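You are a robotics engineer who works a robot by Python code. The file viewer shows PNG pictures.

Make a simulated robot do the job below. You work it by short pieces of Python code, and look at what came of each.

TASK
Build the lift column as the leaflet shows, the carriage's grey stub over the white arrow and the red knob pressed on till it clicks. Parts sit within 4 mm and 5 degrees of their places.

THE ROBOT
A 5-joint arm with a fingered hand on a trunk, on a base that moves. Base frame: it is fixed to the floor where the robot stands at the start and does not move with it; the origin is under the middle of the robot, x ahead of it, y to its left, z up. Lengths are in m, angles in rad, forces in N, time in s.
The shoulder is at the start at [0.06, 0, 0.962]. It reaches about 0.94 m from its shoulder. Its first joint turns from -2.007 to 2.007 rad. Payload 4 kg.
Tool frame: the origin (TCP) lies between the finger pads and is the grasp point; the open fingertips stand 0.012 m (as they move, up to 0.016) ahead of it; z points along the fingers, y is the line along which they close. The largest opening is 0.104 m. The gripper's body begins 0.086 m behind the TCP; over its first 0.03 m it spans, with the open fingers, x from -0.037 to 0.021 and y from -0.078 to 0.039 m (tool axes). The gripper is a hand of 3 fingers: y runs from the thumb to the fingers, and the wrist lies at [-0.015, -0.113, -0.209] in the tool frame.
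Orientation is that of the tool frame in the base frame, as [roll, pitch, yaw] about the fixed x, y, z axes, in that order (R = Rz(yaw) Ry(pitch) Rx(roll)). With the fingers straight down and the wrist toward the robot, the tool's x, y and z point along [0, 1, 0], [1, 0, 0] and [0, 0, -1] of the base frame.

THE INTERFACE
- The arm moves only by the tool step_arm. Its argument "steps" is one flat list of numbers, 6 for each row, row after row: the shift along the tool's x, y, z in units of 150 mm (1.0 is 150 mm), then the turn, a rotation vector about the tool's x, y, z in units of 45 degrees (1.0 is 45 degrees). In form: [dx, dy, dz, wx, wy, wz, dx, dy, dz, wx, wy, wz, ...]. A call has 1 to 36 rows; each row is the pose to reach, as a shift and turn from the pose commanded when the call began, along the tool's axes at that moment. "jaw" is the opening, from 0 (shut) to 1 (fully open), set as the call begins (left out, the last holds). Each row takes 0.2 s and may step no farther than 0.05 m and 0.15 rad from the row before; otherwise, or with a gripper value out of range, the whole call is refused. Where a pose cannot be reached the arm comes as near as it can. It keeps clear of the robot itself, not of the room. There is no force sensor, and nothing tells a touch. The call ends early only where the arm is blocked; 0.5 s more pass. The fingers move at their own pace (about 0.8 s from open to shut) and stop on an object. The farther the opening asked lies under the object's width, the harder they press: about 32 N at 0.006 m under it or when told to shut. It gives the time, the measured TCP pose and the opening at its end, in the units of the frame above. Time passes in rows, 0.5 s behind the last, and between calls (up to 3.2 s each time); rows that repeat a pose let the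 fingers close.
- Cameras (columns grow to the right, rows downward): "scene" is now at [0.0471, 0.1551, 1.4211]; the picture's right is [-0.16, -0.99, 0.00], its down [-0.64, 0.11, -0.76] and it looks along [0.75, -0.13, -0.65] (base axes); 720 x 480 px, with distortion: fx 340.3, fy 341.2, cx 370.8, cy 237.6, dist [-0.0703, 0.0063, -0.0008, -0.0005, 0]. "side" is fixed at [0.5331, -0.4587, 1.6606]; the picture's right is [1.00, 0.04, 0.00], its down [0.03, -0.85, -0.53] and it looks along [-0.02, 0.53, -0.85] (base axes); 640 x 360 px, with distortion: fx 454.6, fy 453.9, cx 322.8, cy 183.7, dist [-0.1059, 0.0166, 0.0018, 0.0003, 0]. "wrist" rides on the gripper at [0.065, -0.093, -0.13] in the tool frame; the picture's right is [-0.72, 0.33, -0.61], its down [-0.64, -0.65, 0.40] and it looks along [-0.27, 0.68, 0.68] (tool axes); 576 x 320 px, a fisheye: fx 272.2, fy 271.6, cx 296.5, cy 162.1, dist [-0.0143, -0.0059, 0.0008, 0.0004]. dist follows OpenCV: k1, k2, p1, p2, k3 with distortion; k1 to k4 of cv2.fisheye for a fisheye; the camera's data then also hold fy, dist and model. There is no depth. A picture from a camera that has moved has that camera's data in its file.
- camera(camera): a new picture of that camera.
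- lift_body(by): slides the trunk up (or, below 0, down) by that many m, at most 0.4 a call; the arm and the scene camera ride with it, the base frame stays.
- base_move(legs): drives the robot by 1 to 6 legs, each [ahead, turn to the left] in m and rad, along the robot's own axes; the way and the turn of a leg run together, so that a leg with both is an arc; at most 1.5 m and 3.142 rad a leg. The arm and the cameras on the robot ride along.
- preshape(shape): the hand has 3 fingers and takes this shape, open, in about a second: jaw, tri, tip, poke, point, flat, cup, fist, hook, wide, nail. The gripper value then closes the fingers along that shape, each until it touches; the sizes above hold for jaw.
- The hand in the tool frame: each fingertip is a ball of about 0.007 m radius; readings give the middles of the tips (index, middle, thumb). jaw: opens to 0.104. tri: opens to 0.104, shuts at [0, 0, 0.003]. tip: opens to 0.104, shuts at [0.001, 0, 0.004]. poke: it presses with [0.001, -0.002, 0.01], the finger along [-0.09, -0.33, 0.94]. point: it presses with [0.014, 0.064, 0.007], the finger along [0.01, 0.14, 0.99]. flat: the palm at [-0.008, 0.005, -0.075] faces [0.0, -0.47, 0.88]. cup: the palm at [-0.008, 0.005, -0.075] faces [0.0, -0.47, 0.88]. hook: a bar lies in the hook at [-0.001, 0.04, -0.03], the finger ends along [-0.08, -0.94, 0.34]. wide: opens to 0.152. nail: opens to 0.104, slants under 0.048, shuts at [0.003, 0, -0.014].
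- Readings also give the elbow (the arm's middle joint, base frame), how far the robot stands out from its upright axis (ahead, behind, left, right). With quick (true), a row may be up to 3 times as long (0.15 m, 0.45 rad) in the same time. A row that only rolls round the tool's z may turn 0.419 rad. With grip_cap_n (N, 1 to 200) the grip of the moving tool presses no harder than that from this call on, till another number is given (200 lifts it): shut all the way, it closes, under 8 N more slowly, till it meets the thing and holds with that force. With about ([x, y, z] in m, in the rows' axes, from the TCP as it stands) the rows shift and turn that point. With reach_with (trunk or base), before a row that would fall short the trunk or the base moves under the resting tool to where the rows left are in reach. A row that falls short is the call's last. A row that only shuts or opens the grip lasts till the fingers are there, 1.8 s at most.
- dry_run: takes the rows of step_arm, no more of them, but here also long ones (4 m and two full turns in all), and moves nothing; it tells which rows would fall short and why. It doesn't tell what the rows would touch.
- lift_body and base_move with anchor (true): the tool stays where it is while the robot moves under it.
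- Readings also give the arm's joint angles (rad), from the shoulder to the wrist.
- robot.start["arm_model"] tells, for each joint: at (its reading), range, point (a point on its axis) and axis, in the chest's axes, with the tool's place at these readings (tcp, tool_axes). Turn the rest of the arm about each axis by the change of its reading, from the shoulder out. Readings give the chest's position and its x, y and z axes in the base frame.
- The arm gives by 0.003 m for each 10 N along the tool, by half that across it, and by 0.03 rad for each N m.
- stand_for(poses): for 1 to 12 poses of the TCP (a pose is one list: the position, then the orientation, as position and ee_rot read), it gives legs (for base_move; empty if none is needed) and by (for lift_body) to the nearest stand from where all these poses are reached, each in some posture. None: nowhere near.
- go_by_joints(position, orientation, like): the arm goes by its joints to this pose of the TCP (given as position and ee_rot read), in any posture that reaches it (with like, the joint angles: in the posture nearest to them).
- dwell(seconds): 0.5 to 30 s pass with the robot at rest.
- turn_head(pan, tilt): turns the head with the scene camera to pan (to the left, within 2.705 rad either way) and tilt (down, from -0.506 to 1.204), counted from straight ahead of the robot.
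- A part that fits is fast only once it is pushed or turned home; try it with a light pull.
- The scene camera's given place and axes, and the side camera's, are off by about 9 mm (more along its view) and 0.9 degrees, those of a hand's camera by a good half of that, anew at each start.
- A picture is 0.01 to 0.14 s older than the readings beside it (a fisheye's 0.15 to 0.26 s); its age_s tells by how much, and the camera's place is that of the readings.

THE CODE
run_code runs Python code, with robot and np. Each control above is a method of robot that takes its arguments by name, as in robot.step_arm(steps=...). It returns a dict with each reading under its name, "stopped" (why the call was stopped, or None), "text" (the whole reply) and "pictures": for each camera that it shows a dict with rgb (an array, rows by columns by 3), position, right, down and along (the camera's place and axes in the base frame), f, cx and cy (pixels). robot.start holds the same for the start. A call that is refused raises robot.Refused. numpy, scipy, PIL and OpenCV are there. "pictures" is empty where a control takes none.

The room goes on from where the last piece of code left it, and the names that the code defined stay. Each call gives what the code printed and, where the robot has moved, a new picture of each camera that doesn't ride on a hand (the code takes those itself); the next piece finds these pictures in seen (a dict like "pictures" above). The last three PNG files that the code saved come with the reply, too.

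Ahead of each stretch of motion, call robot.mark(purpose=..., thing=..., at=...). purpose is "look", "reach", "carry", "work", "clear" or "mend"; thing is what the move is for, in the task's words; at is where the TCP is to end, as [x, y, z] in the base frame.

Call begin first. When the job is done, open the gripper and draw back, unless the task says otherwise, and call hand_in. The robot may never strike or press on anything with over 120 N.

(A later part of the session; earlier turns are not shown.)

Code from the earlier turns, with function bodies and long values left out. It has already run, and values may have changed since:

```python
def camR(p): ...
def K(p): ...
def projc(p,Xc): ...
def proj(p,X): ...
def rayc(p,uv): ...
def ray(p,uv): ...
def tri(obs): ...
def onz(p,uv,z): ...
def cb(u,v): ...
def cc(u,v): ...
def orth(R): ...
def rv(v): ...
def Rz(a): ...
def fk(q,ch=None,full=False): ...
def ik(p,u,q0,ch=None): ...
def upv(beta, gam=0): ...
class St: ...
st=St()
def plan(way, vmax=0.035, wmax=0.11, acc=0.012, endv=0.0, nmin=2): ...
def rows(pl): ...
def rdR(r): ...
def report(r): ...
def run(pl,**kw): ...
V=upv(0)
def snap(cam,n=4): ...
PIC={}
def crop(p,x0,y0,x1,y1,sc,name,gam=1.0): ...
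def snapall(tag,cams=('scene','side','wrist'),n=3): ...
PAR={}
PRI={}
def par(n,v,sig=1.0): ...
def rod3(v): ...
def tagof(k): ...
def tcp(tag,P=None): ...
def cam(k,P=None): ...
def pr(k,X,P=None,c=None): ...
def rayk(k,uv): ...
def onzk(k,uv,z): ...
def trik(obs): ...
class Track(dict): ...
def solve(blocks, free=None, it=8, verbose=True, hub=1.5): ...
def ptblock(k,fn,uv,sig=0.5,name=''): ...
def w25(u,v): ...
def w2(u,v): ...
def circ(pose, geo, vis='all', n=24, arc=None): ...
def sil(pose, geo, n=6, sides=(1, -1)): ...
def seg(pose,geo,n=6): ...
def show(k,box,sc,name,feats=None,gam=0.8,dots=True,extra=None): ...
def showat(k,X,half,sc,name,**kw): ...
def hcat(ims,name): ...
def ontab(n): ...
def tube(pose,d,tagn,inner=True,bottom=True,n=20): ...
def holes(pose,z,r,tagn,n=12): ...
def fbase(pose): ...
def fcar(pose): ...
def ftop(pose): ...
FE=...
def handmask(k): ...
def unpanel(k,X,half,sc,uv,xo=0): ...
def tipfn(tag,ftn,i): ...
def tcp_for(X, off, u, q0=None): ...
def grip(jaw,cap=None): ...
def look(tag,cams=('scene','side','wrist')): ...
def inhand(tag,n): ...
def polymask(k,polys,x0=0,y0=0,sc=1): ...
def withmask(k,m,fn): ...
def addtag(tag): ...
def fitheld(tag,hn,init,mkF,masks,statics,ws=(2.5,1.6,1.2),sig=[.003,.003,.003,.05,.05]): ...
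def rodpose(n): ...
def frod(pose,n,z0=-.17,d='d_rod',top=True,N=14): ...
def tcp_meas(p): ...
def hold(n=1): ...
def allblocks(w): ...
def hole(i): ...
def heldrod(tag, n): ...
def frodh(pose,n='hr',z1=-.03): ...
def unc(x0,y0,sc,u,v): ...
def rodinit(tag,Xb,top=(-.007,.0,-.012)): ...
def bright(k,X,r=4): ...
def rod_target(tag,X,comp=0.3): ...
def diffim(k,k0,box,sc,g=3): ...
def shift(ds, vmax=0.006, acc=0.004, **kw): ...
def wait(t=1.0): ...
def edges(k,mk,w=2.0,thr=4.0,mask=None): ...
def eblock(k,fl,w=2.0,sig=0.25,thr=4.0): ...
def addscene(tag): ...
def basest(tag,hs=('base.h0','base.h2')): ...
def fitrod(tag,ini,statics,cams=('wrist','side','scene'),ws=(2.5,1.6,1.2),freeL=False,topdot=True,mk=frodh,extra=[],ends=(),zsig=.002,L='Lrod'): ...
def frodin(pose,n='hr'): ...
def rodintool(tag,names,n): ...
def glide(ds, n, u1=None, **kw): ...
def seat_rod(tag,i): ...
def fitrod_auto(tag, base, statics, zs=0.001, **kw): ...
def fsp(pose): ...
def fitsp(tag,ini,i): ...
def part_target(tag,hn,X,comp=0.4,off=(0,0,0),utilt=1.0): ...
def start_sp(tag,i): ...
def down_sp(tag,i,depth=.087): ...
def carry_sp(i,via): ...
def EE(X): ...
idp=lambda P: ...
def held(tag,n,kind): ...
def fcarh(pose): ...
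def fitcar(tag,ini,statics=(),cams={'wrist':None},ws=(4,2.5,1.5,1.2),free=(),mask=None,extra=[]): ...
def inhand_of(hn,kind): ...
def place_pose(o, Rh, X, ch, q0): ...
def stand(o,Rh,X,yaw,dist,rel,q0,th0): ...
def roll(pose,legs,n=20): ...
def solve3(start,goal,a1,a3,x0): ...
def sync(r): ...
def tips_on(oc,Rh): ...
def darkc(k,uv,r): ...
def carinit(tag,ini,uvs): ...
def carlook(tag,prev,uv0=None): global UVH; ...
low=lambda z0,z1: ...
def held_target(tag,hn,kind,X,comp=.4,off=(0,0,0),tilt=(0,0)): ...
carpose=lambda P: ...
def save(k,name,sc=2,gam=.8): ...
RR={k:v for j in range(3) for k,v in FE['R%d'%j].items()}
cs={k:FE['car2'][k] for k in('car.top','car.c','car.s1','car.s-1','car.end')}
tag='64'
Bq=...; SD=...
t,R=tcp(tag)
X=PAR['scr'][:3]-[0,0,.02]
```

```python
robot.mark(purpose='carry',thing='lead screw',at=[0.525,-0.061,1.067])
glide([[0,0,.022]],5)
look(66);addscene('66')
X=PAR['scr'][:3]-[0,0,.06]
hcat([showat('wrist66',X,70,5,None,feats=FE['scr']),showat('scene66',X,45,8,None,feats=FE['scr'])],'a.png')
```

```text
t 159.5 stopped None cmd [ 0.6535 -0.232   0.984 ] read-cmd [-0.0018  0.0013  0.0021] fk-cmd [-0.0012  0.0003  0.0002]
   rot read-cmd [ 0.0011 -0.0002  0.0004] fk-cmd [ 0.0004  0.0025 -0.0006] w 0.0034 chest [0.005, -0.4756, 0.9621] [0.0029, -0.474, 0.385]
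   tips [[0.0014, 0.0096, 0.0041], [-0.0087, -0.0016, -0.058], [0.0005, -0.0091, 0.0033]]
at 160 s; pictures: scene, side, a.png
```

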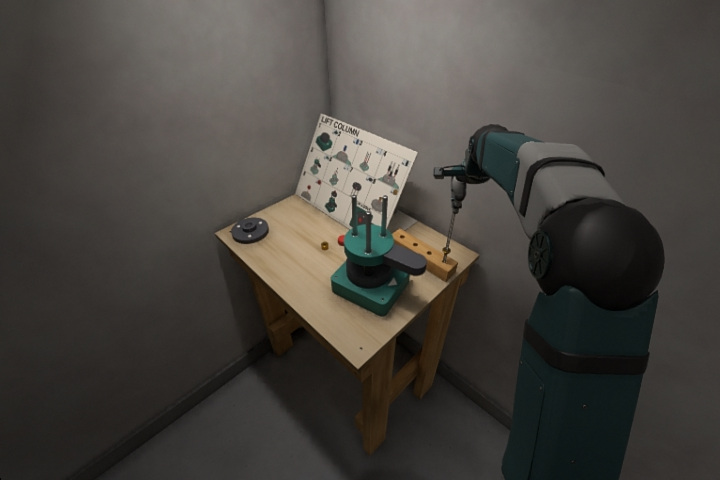

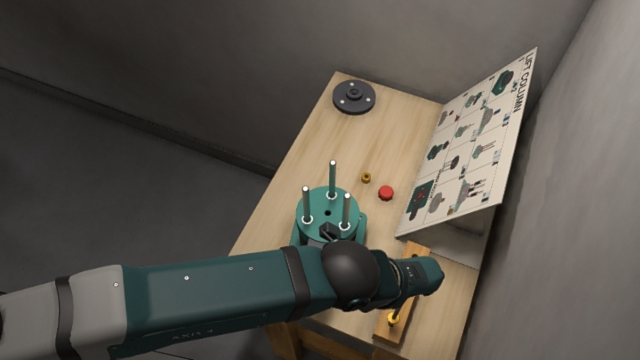

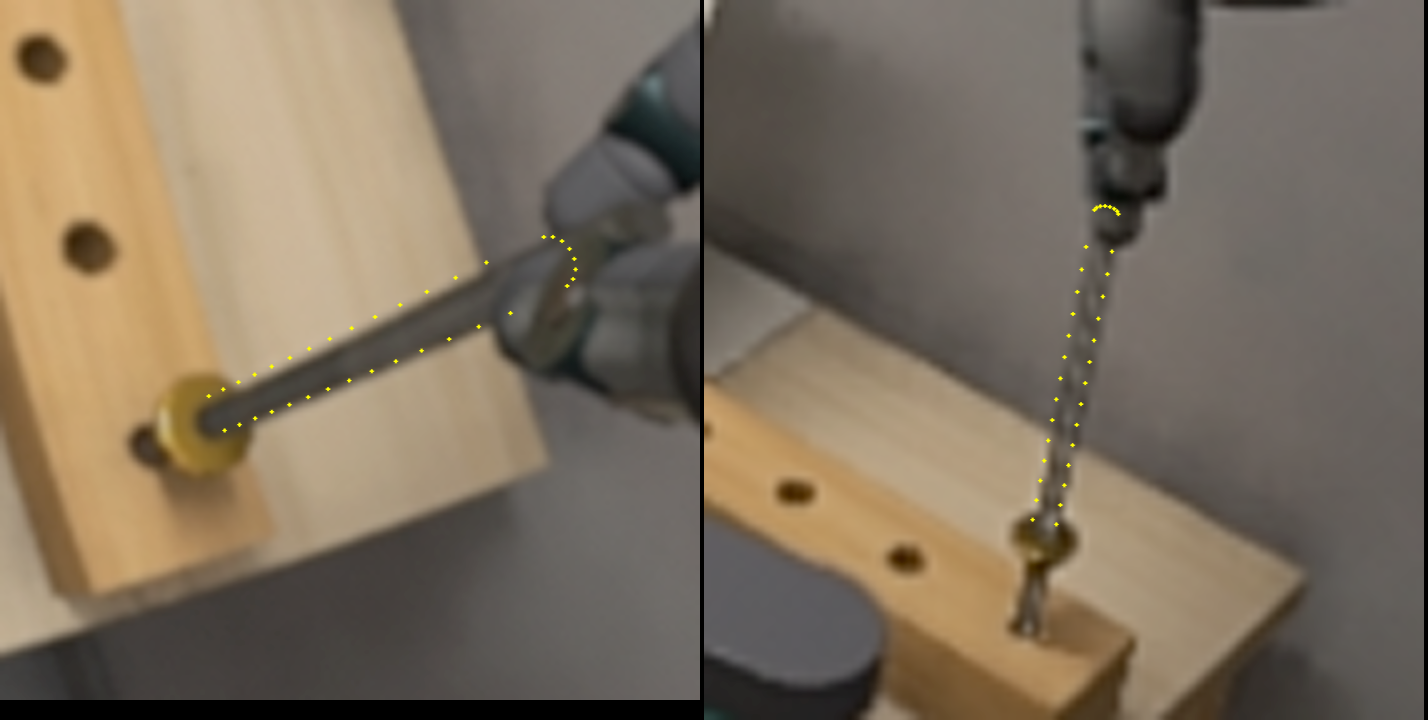

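```python
print(robot.start['arm_model'])
way=[((.6535,-.232,1.04),V),((.635,-.222,1.115),V),((.57,-.185,1.146),V),((.515,-.135,1.148),V)]
pl=plan([(np.array(p),u) for p,u in way],vmax=.022,acc=.005)
print(len(pl));
for q,P,R in pl: print(np.round(P,3),np.round(q,3))
for z in(1.148,1.1,1.06): print(ik(np.array([.525,-.061,z]),V,st.q))
print(robot.dry_run(steps=rows(pl))['text'])
```

```text
{'at': [0.60353, 0.3625, 0.0, 1.41808, 0.0, 0.71506, -0.00279], 'range': [[-1.95477, 1.95477], [-0.31416, 2.70526], [0.0, 0.0], [0.03491, 2.56563], [0.0, 0.0], [-2.00713, 2.00713], [-3.00197, 3.00197]], 'point': [[0.06, 0.0, -0.0999], [0.06, 0.0, 0.0001], [0.0897, -0.0205, 0.0953], [0.1878, -0.0881, 0.3041], [0.2856, -0.1555, 0.3171], [0.4798, -0.2894, 0.2668], [0.5145, -0.3133, 0.2109]], 'axis': [[0.0, 0.0, -1.0], [0.5675, 0.8234, 0.0], [0.0, 0.0, 0.0], [0.5675, 0.8234, 0.0], [0.0, 0.0, 0.0], [0.5675, 0.8234, 0.0], [0.4956, -0.3416, -0.7986]], 'slides': [False, False, False, False, False, False, False], 'tcp': [0.5818, -0.3414, 0.0576], 'tool_axes': [[0.5657, 0.8246, -0.0017], [0.8246, -0.5657, 0.0001], [-0.0008, -0.0015, -1.0]]}
18
[ 0.653 -0.232  0.989] [0.052 0.404 1.445 0.647 0.   ]
[ 0.653 -0.232  0.999] [0.052 0.399 1.424 0.672 0.   ]
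[ 0.653 -0.232  1.013] [0.052 0.393 1.391 0.711 0.   ]
[ 0.653 -0.232  1.033] [0.052 0.388 1.344 0.763 0.   ]
[ 0.653 -0.232  1.054] [0.051 0.384 1.29  0.822 0.   ]
[ 0.649 -0.23   1.075] [0.046 0.378 1.24  0.878 0.   ]
[ 0.644 -0.227  1.096] [0.039 0.37  1.194 0.932 0.   ]
[ 0.635 -0.222  1.115] [0.027 0.357 1.159 0.98  0.   ]
[ 0.62  -0.214  1.128] [0.007 0.327 1.163 1.005 0.   ]
[ 0.603 -0.205  1.137] [-0.018  0.291  1.188  1.017  0.   ]
[ 0.585 -0.195  1.143] [-0.046  0.255  1.219  1.021  0.   ]
[ 0.568 -0.183  1.146] [-0.077  0.222  1.256  1.019  0.   ]
[ 0.552 -0.171  1.147] [-0.11   0.196  1.286  1.013  0.   ]
[ 0.539 -0.159  1.148] [-0.139  0.18   1.306  1.01   0.   ]
[ 0.529 -0.15   1.148] [-0.162  0.169  1.318  1.008  0.   ]
[ 0.522 -0.142  1.148] [-0.18   0.163  1.326  1.007  0.   ]
[ 0.517 -0.138  1.148] [-0.192  0.16   1.33   1.006  0.   ]
[ 0.515 -0.135  1.148] [-0.198  0.158  1.332  1.006  0.   ]
(array([-0.2913,  0.3399,  1.0878,  1.0681,  0.    ]), np.float64(1.7430501486614958e-14))
(array([-0.2913,  0.3103,  1.2663,  0.9192,  0.    ]), np.float64(2.279549438100048e-09))
(array([-0.2913,  0.3048,  1.3863,  0.8047,  0.    ]), np.float64(3.2757752066459034e-10))
every row is in reach
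fingertips at the last pose, as now bent (base frame): [[0.521, -0.128, 1.145], [0.517, -0.143, 1.207], [0.506, -0.139, 1.146]]
at 160 s; pictures: scene, side
```

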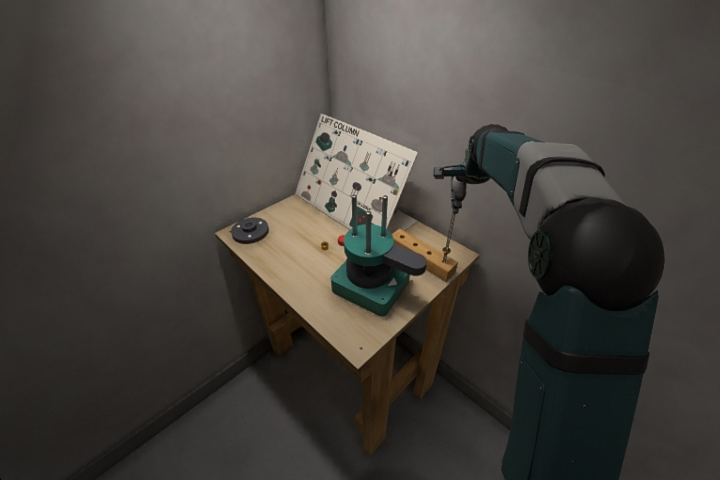

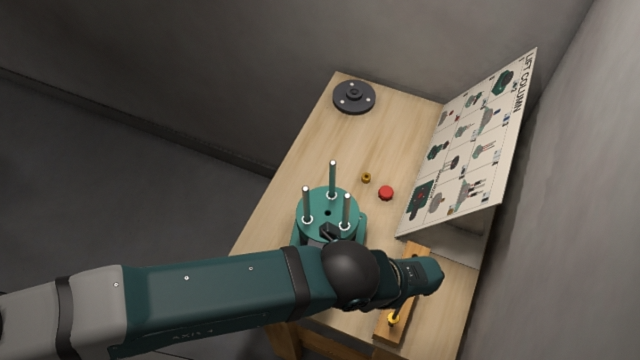

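```python
run(pl);wait(1.0)
look(67);addscene('67')
t,R=tcp('67');X=t-[0,0,.1]
hcat([showat('wrist67',X,80,4,None,feats={}),showat('scene67',X,55,6,None,feats={}),showat('side67',X,55,6,None,feats={})],'a.png')
```

```text
t 163.6 stopped None cmd [ 0.515 -0.135  1.148] read-cmd [-0.0007 -0.0003  0.0015] fk-cmd [0.0001 0.0005 0.0013]
   rot read-cmd [ 0.0008  0.0024 -0.    ] fk-cmd [ 0.002  -0.0008 -0.001 ] w 0.0032 chest [0.005, -0.4755, 0.9621] [0.0029, -0.474, 0.385]
   tips [[0.0014, 0.0096, 0.0041], [-0.0087, -0.0016, -0.058], [0.0, -0.0089, 0.0031]]
at 165 s; pictures: scene, side, a.png
```

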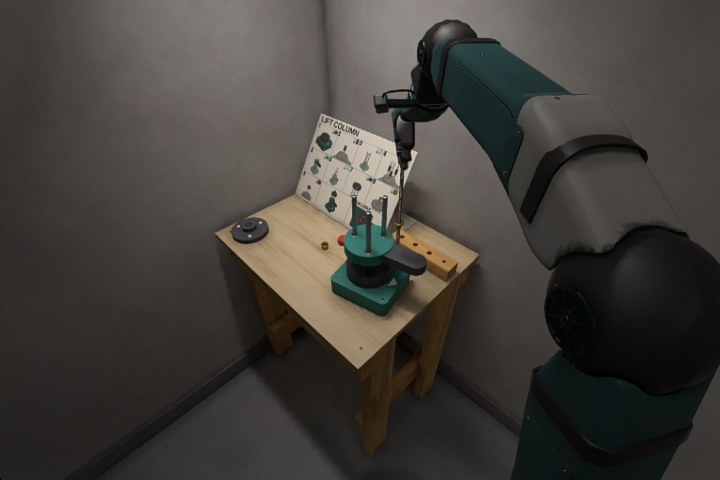

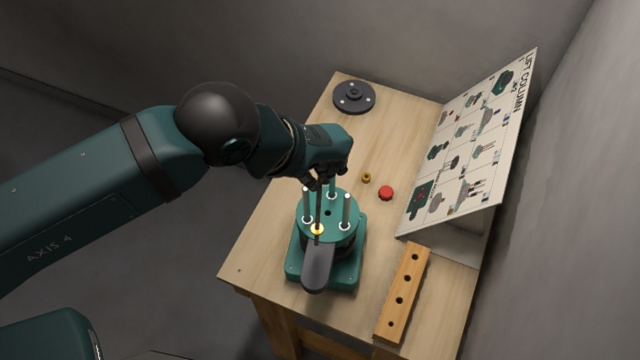

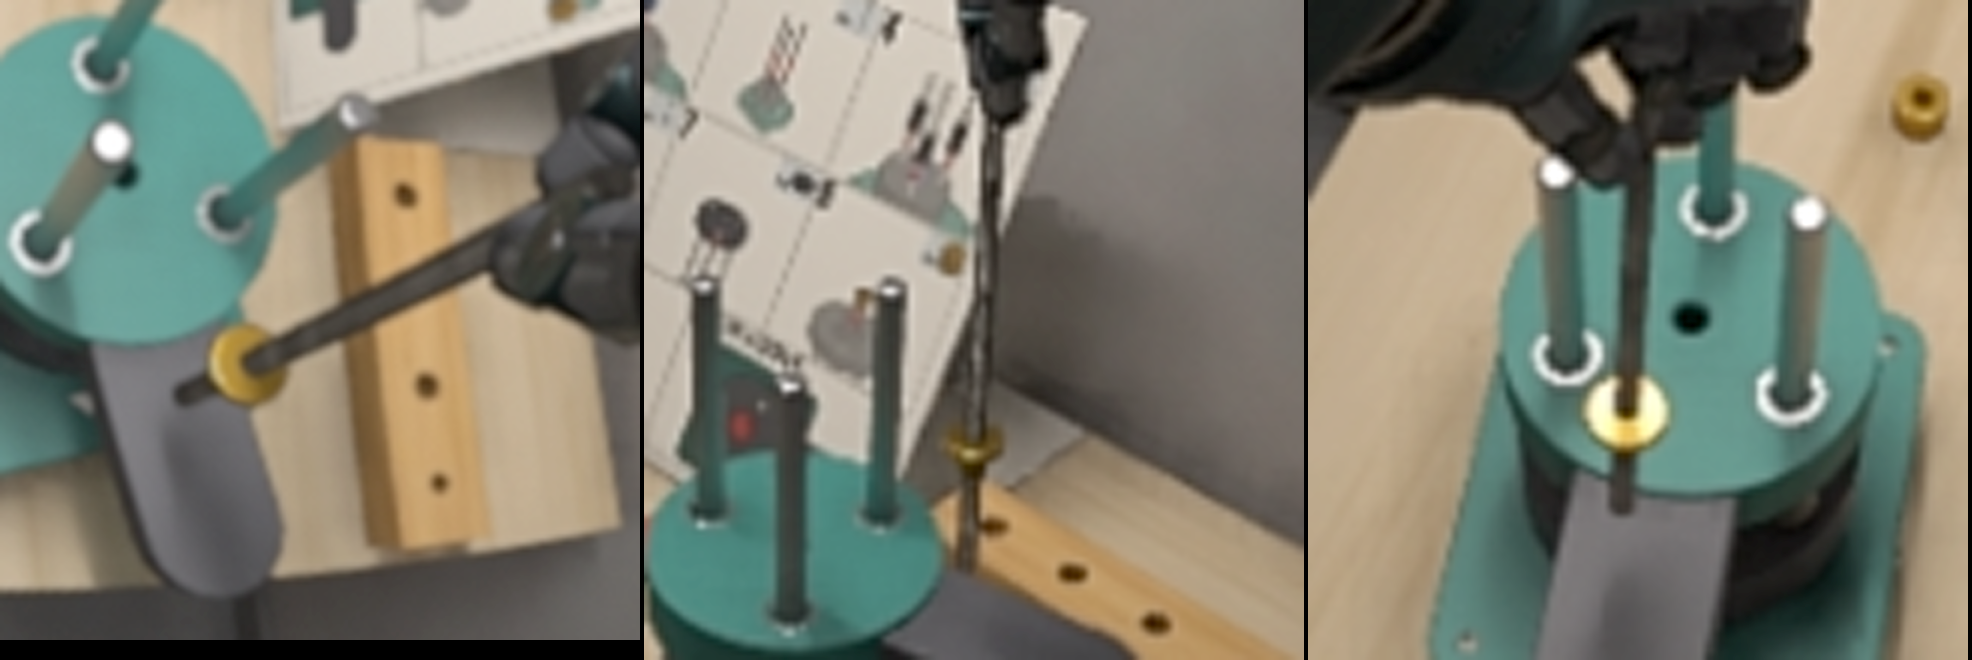

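```python
par('Lscr',[.212],.005);par('d_fl',[-.155,.011,.004],[.01,.002,.002])
def fscr(pose,n='hr'):
    return {n+'.sil':sil(pose,lambda P:(0,0,P['d_fl'][0]+.022,-.04,P['d_scr'][0]),16),
            n+'.low':sil(pose,lambda P:(0,0,-P['Lscr'][0]+.003,-P['Lscr'][0]+.025,P['d_scr'][0]),4),
            n+'.end':circ(pose,lambda P:(0,0,-P['Lscr'][0]+.0005,P['d_scr'][0]-.0003),'front',7),
            n+'.flb':circ(pose,lambda P:(0,0,P['d_fl'][0],P['d_fl'][1]),'back',14),
            n+'.flf':circ(pose,lambda P:(0,0,P['d_fl'][0]-P['d_fl'][2],P['d_fl'][1]),'front',12)}
tag='67';PRI['scene'+tag][1][:]=.002;PAR['scene'+tag][:]=PAR['scene64']
print('flange',trik([('wrist67',np.array(unc(*(np.round(pr('wrist67',X)[0])-80),4,250,362))),('side67',np.array(unc(*(np.round(pr('side67',X)[0])-55),6,1627-1308,410))),('scene67',np.array(unc(*(np.round(pr('scene67',X)[0])-55),6,973-644,443)))]))
print('foot',trik([('wrist67',np.array(unc(*(np.round(pr('wrist67',X)[0])-80),4,186,394))),('side67',np.array(unc(*(np.round(pr('side67',X)[0])-55),6,1621-1308,505)))]))
par('hr67',[.0005,0,-.0124,0,0]);F=fscr(inhand('67','hr67'))
hcat([showat('wrist67',X,80,4,None,feats=F),showat('scene67',X,55,6,None,feats=F),showat('side67',X,55,6,None,feats=F)],'a.png')
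```

```text
flange (array([ 0.5108, -0.1365,  1.0037]), [array([-0.3, -0.4]), array([-0.1,  0.7]), array([-0.2, -0.4])])
foot (array([ 0.5085, -0.1386,  0.9476]), [array([ 0.2, -0.4]), array([-0.3,  0.2])])
at 165 s; pictures: a.png
```

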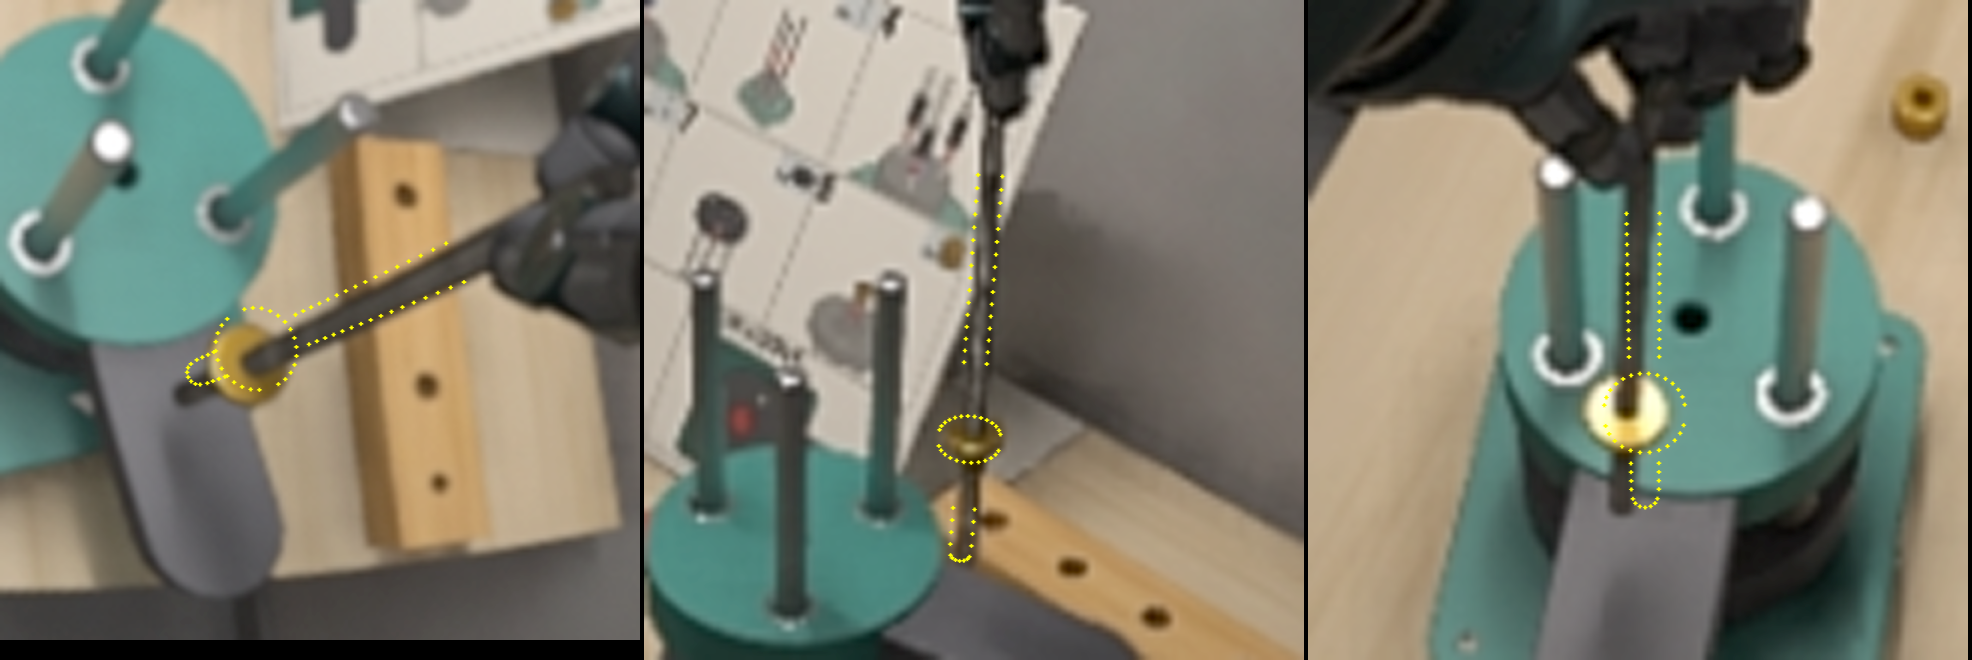

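```python
def statics_B(tag):
    c={k:FE['car2'][k] for k in('car.top','car.c','car.b0','car.b1','car.b2')}
    return [('scene'+tag,RR),('scene'+tag,{k:FE['car2'][k] for k in('car.top','car.s1','car.s-1','car.end')}),('scene'+tag,FE['top']),('scene'+tag,FE['brass']),('side'+tag,FE['top']),('side'+tag,FE['brass']),('side'+tag,FE['knob']),('side'+tag,c),('wrist'+tag,c),('wrist'+tag,RR)]
def fitscr(tag,ini,stat,sel,free=(),ws=(2.5,1.6,1.2),zs=.002):
    hn='hr'+tag;par(hn,ini,[.0015,.0015,zs,.05,.05]);pose=inhand(tag,hn);F=fscr(pose)
    for w in ws:
        Bq=[]
        for k,fl in stat: Bq+=eblock(k,fl,w)
        for c,s in sel.items(): Bq+=eblock(c+tag,{'hr.'+a:F['hr.'+a] for a in s},w,thr=3)
        SD=solve(Bq,free=[hn,'tcp'+tag,'scene'+tag,'side'+tag]+list(free),it=4,verbose=False)
    t,R=pose(PAR);tb=t-R[:,2]*PAR['Lscr'][0]
    print(hn,PAR[hn],'+-',SD[hn],[(n,PAR[n],SD[n]) for n in free],'\n top',t,'foot',tb,'axis',R[:,2],'tcp-cmd',tcp(tag)[0]-PIC['wrist'+tag]['cmd'][0],'rms',[round(float(np.sqrt(np.mean(f(PAR)**2))),2) for n,f in Bq])
    return F,tb,R
ini,L=rodinit('67',np.array([0.5085,-0.1386,0.9476]),top=(.0005,0.0005,-.0124));print(ini,L);par('Lscr',[L],.005);par('d_fl',[-.157,.0105,.003],[.01,.002,.002])
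F,tb,Rb=fitscr('67',ini,statics_B('67'),{'wrist':['sil','low','end','flb','flf'],'side':['sil','low','end','flb','flf'],'scene':['sil','low','flb','flf']},free=['Lscr','d_fl'],zs=.0005)
hcat([showat('wrist67',X,80,4,None),showat('scene67',X,55,6,None),showat('side67',X,55,6,None)],'a.png')
hcat([showat('wrist67',tb+[0,0,.03],25,12,None),showat('scene67',tb+[0,0,.03],20,15,None),showat('side67',tb+[0,0,.03],20,15,None)],'b.png')
```

```text
[ 0.0005  0.0005 -0.0124  0.0348 -0.0036] 0.21393241822918682
hr67 [ 0.0007  0.0007 -0.0124  0.0418 -0.001 ] +- [0.0002 0.0003 0.0005 0.0017 0.0011] [('Lscr', array([0.2134]), array([0.0009])), ('d_fl', array([-0.1504,  0.0103,  0.0049]), array([0.0007, 0.0001, 0.0007]))] 
 top [ 0.515  -0.134   1.1626] foot [ 0.5074 -0.1391  0.9494] axis [0.0355 0.0237 0.9991] tcp-cmd [-0.0003 -0.      0.0022] rms [1.36, 0.99, 0.68, 0.55, 0.7, 0.7, 1.63, 1.11, 1.13, 1.59, 1.02, 1.06, 1.07]
at 165 s; pictures: a.png, b.png
```

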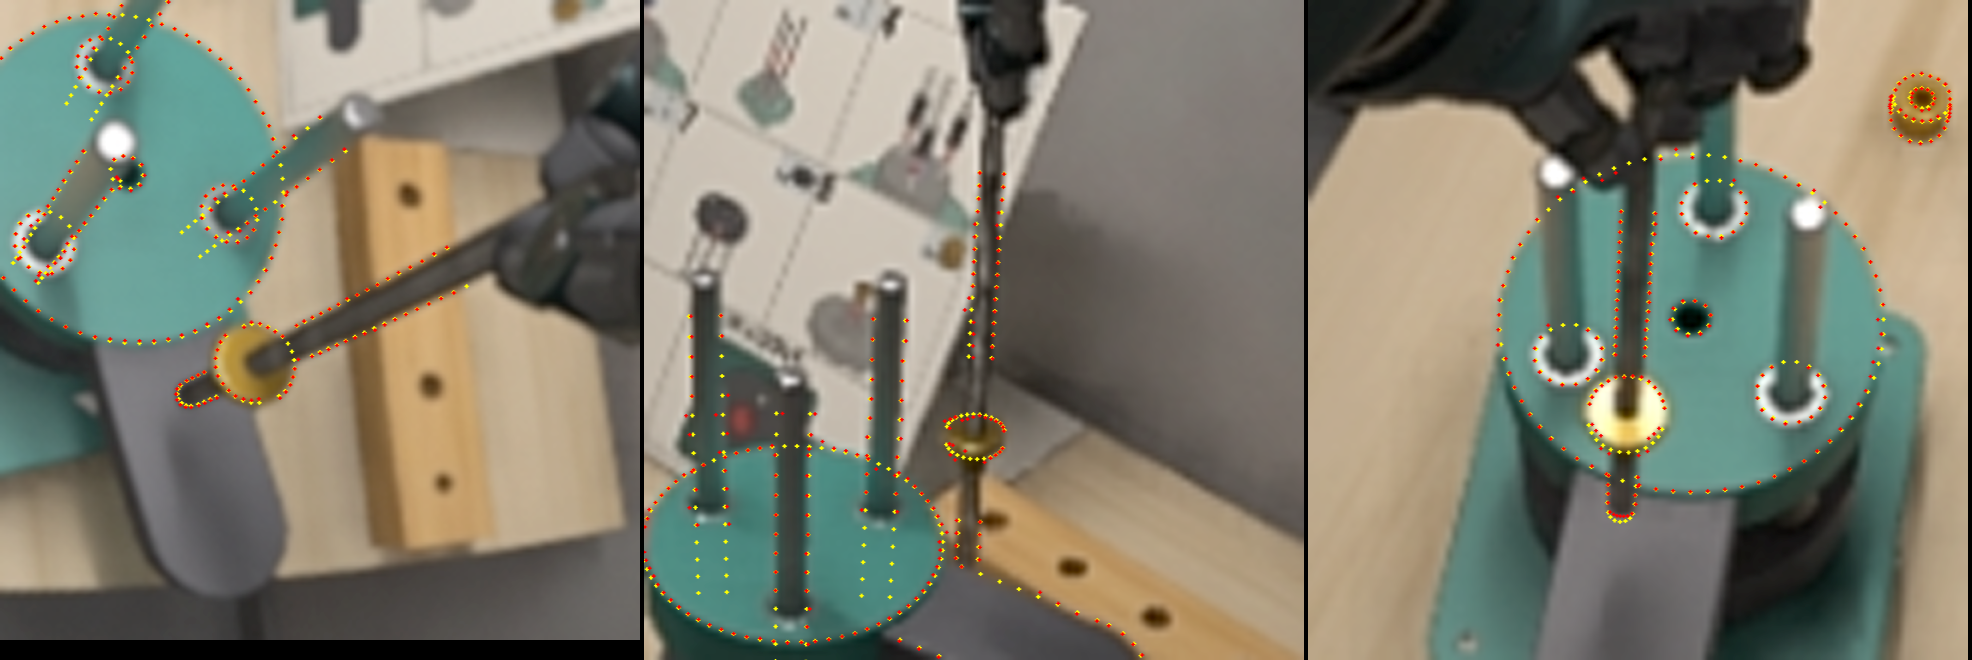

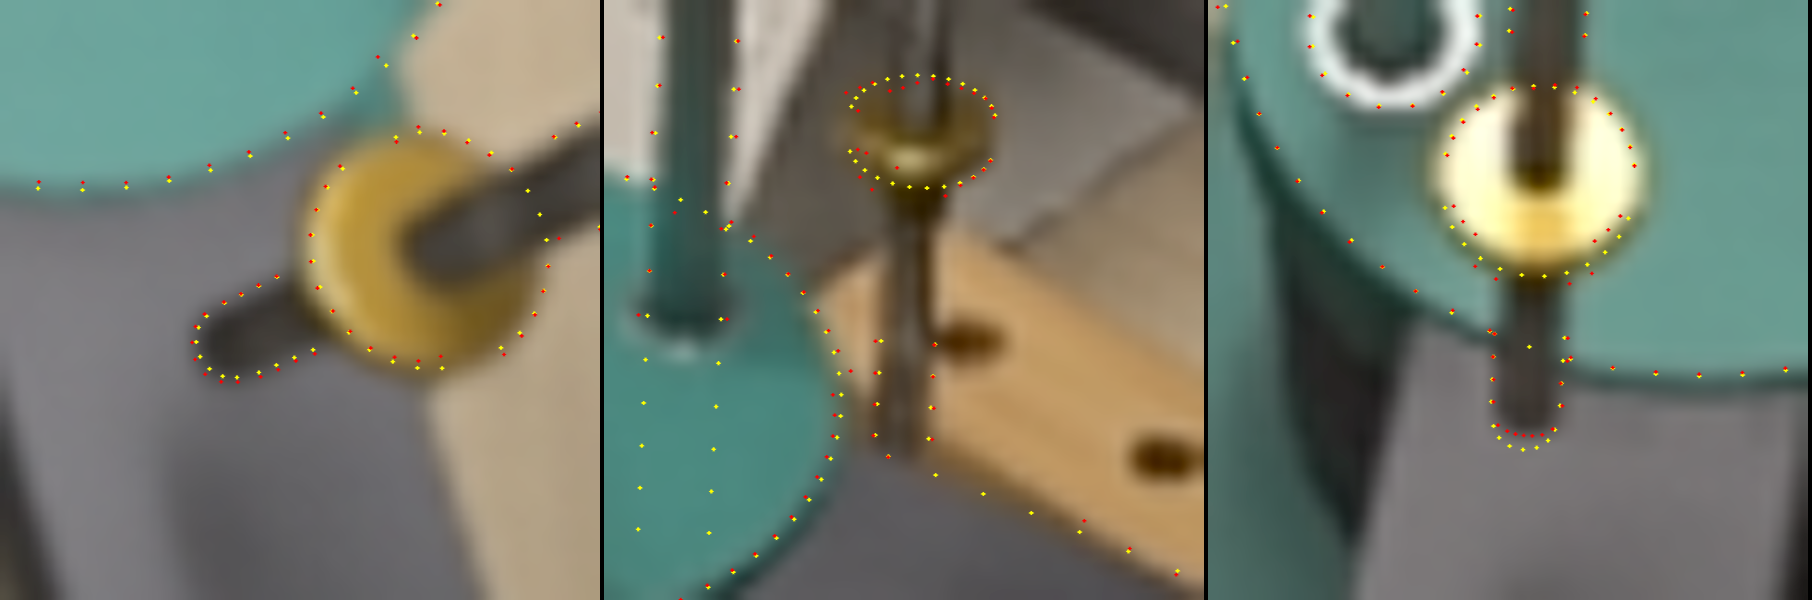

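```python
PAR['Lscr'][0]=.2128
CC=np.array([.5252,-.0611])
def scr_target(tag,X,comp=.4): return part_target(tag,'hr'+tag,X,comp,off=(0,0,-PAR['Lscr'][0]))
p,u=scr_target('67',np.r_[CC,.930],.4);print(p,u)
pl=plan([(np.array([.5195,-.098,1.143]),(np.array(V)+u)/2),(p,u)],vmax=.011,acc=.003);print(len(pl))
run(pl);wait(1.0)
look(68);addscene('68');tag='68';PRI['scene'+tag][1][:]=.002;PAR['scene'+tag][:]=PAR['scene67']
RH={k:sil(rodpose('R%d'%i),lambda P:(0,0,-.095,-.012,P['d_rod'][0]),10) for i,k in enumerate(('R0.s','R1.s','R2.s'))}
def statics_B(tag,c=('car.top','car.b0','car.b1','car.b2')):
    c={k:FE['car2'][k] for k in c}
    return [('scene'+tag,RH),('scene'+tag,{k:FE['car2'][k] for k in('car.top','car.s1','car.s-1','car.end')}),('scene'+tag,FE['top']),('scene'+tag,FE['brass']),('side'+tag,FE['top']),('side'+tag,FE['brass']),('side'+tag,FE['knob']),('side'+tag,c),('wrist'+tag,c),('wrist'+tag,RH)]
F,tb,Rb=fitscr(tag,PAR['hr67'],statics_B(tag),{'wrist':['sil','low','flb','flf'],'side':['sil','low','flb'],'scene':['sil','low']},zs=.0005)
X=tb+[0,0,.06]
hcat([showat('wrist'+tag,X,80,4,None),showat('scene'+tag,X,55,6,None),showat('side'+tag,X,55,6,None)],'a.png')
FF={**F,'c':FE['car2']['car.c']}
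hcat([showat('wrist'+tag,tb,20,15,None,feats=FF),showat('scene'+tag,tb,15,20,None,feats=FF),showat('side'+tag,tb,15,20,None,feats=FF)],'b.png')
```

```text
[ 0.5253 -0.0616  1.1288] [ 0.0012  0.0428 -0.9991]
11
t 167.0 stopped None cmd [ 0.5253 -0.0616  1.1288] read-cmd [-0.0005  0.0009  0.0013] fk-cmd [-0.0003  0.0005  0.0022]
   rot read-cmd [-0.0002  0.      0.0008] fk-cmd [ 0.0007 -0.0007  0.0009] w 0.0032 chest [0.0051, -0.4754, 0.9621] [0.0029, -0.474, 0.385]
   tips [[0.0006, 0.0086, 0.0044], [-0.0087, -0.0016, -0.058], [0.0005, -0.0094, 0.0031]]
hr68 [-0.      0.0021 -0.0131  0.0532 -0.0026] +- [0.0002 0.0003 0.0003 0.0021 0.0014] [] 
 top [ 0.5242 -0.0606  1.1447] foot [ 0.5238 -0.0621  0.9319] axis [0.002  0.0067 1.    ] tcp-cmd [-0.0023  0.      0.0027] rms [1.29, 1.11, 0.68, 0.56, 0.95, 0.7, 1.68, 1.08, 0.96, 0.73, 1.28, 0.91, 0.89]
at 168 s; pictures: scene, side, a.png, b.png
```

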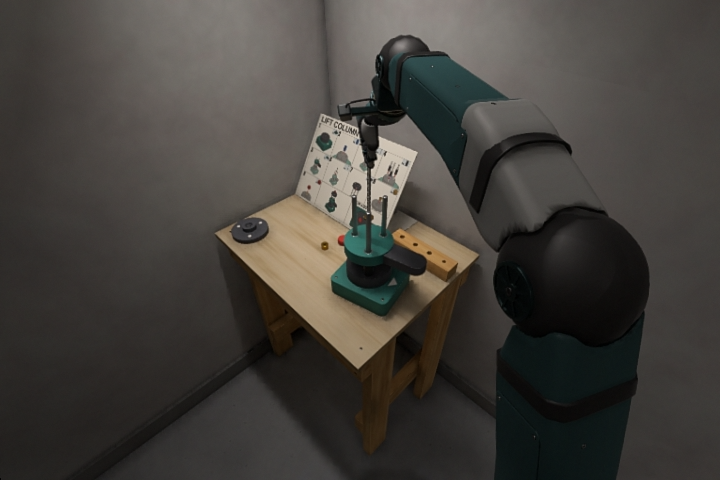

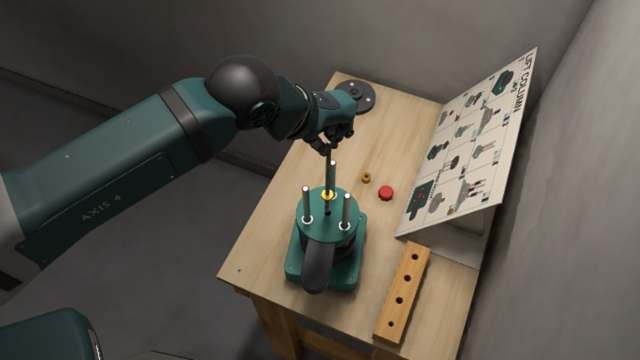

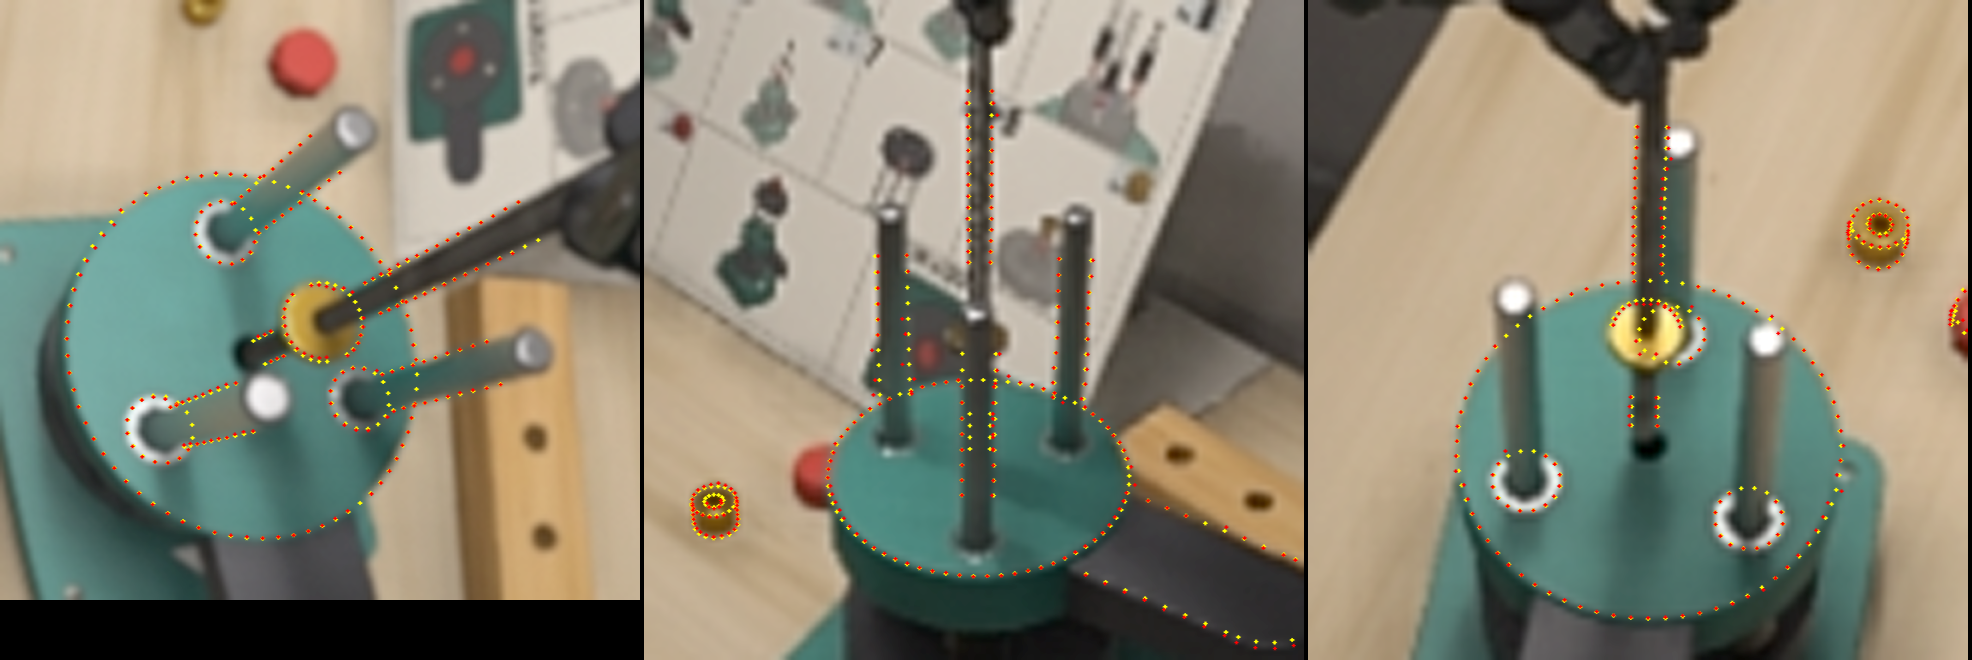

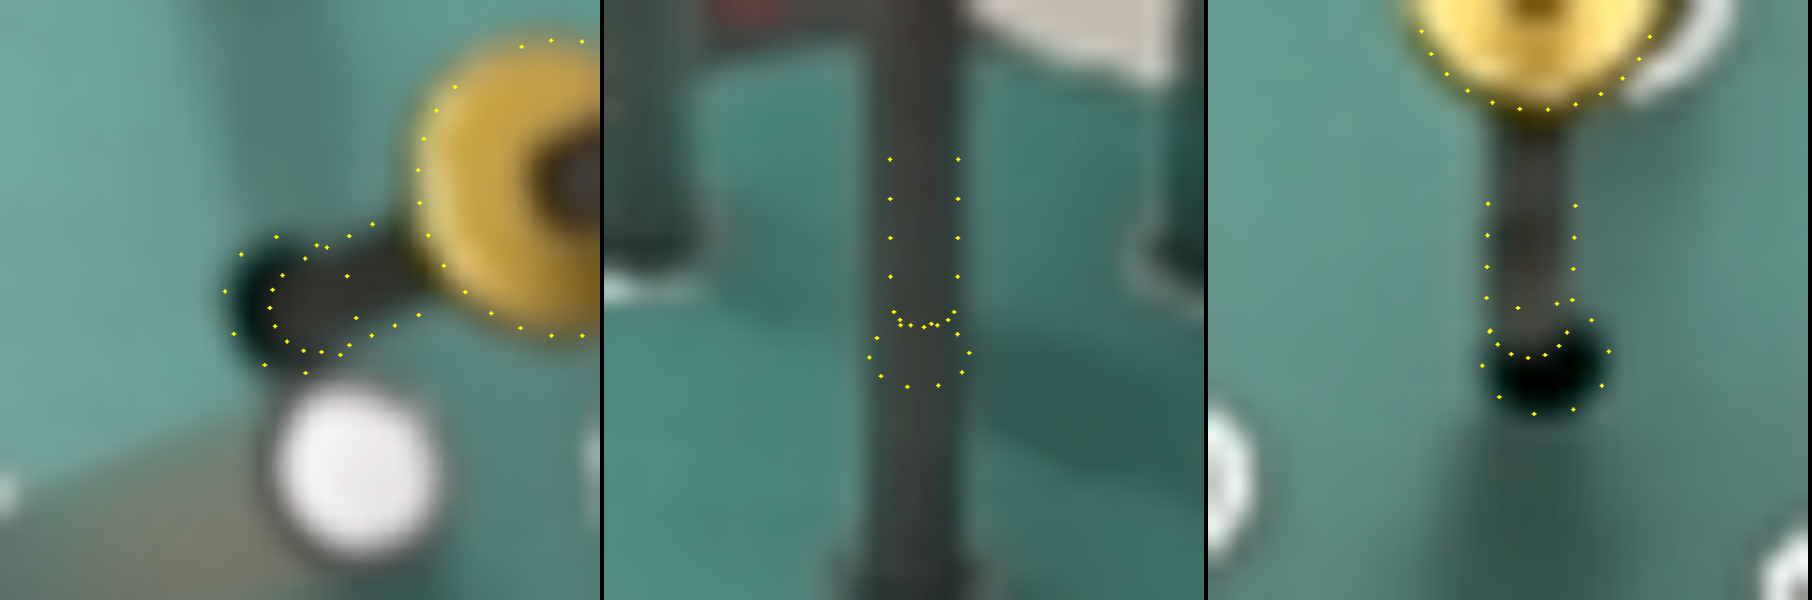

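```python
d=np.array([.0011,.0007,0])
shift([d+[0,0,-.003],d+[0,0,-.012],d+[0,0,-.041]],vmax=.006,acc=.002);wait(.5)
look(69);addscene('69');tag='69';PRI['scene'+tag][1][:]=.002;PAR['scene'+tag][:]=PAR['scene68']
F,tb,Rb=fitscr(tag,PAR['hr68'],statics_B(tag),{'wrist':['sil','flb','flf'],'side':['sil','flb'],'scene':['sil']},zs=.002)
X=tb+[0,0,.07]
hcat([showat('wrist'+tag,X,80,4,None),showat('scene'+tag,X,55,6,None),showat('side'+tag,X,55,6,None)],'a.png')
```

```text
t 170.2 stopped None cmd [ 0.5264 -0.0609  1.0878] read-cmd [-0.0011  0.0012  0.0015] fk-cmd [-0.0002  0.0008  0.0019]
   rot read-cmd [-0.0004 -0.0014  0.    ] fk-cmd [-0.0006  0.0008  0.0011] w 0.0032 chest [0.005, -0.4754, 0.9621] [0.0029, -0.474, 0.385]
   tips [[0.0006, 0.0086, 0.0044], [-0.0087, -0.0016, -0.058], [0.0005, -0.0094, 0.0031]]
hr69 [ 0.0005  0.0009 -0.0111  0.0413 -0.005 ] +- [0.0002 0.0004 0.0005 0.0029 0.0018] [] 
 top [ 0.5251 -0.0605  1.1019] foot [ 0.5265 -0.0608  0.8891] axis [-0.0066  0.0013  1.    ] tcp-cmd [-0.0013 -0.0002  0.0031] rms [1.4, 1.01, 0.68, 0.55, 0.81, 0.7, 1.62, 0.98, 0.99, 0.93, 0.83, 0.85, 0.71]
at 171 s; pictures: scene, side, a.png
```

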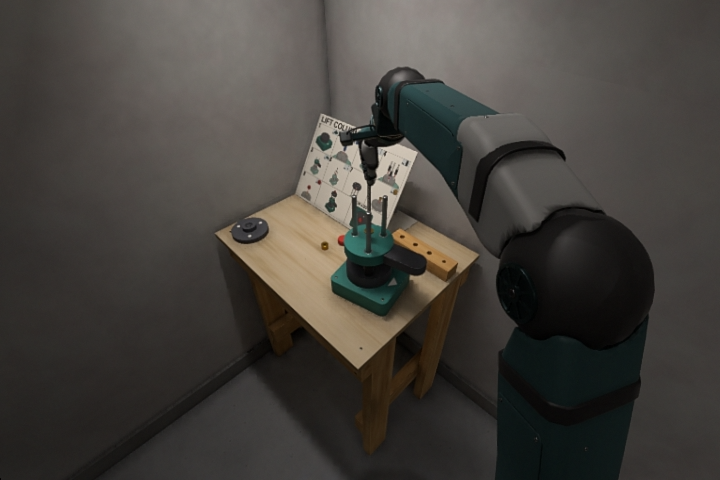

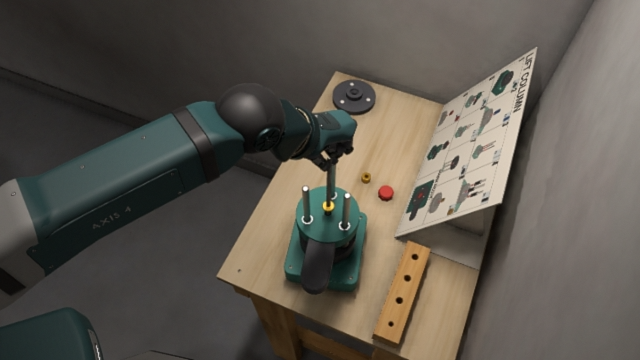

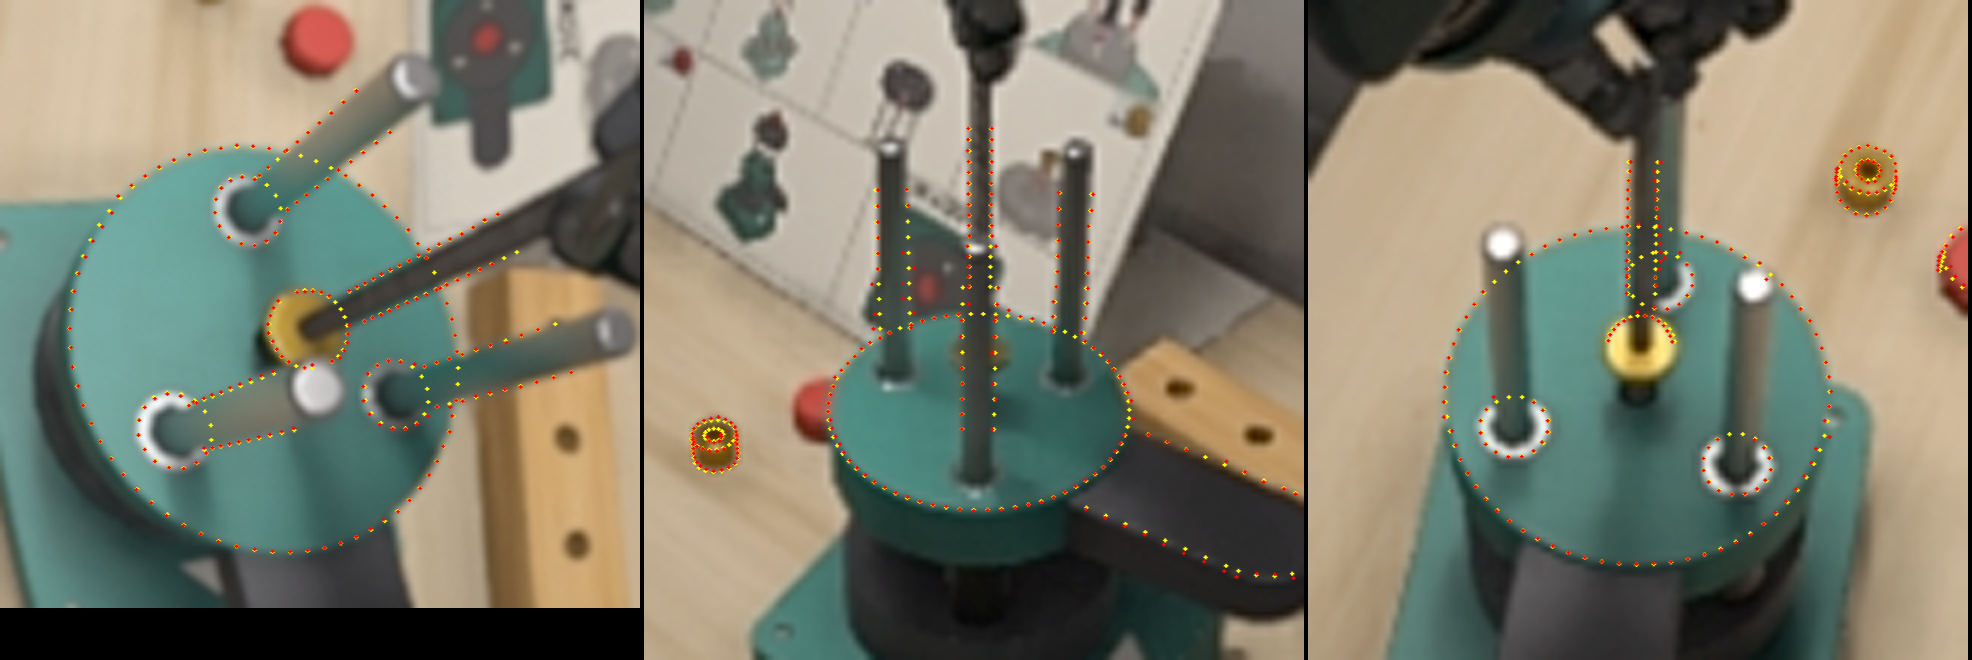

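```python
d=np.array([-.0006,-.0002,0])
shift([d+[0,0,-.003],d+[0,0,-.0215]],vmax=.003,acc=.002);wait(.5)
look(70);addscene('70');tag='70';PRI['scene'+tag][1][:]=.002;PAR['scene'+tag][:]=PAR['scene69']
F,tb,Rb=fitscr(tag,PAR['hr69'],statics_B(tag),{'wrist':['sil','flb','flf'],'side':['sil','flb'],'scene':['sil']},zs=.002)
X=tb+[0,0,.09]
hcat([showat('wrist'+tag,X,80,4,None),showat('scene'+tag,X,55,6,None),showat('side'+tag,X,55,6,None)],'a.png')
X=np.r_[CC,.928];hcat([showat(c+tag,X,h,s,None,feats={}) for c,h,s in(('wrist',20,15),('scene',15,20),('side',15,20))],'b.png')
```

```text
t 172.8 stopped None cmd [ 0.5258 -0.0611  1.0663] read-cmd [-0.001   0.0011  0.0012] fk-cmd [-0.0002  0.0006  0.0002]
   rot read-cmd [-0.0001  0.0014  0.0027] fk-cmd [-0.0013  0.0028 -0.    ] w 0.0032 chest [0.005, -0.4754, 0.9621] [0.0029, -0.474, 0.385]
   tips [[0.0006, 0.0086, 0.0044], [-0.0087, -0.0016, -0.058], [0.0005, -0.0094, 0.0031]]
hr70 [ 0.0005  0.0009 -0.0115  0.0397 -0.0125] +- [0.0002 0.0003 0.0005 0.003  0.0018] [] 
 top [ 0.5243 -0.0598  1.0803] foot [ 0.5266 -0.0609  0.8675] axis [-0.0109  0.0052  0.9999] tcp-cmd [-0.0015  0.0006  0.0024] rms [1.42, 1.12, 0.68, 0.55, 0.69, 0.64, 1.62, 0.88, 1.11, 0.81, 0.99, 1.2, 1.52]
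at 173 s; pictures: scene, side, a.png, b.png
```

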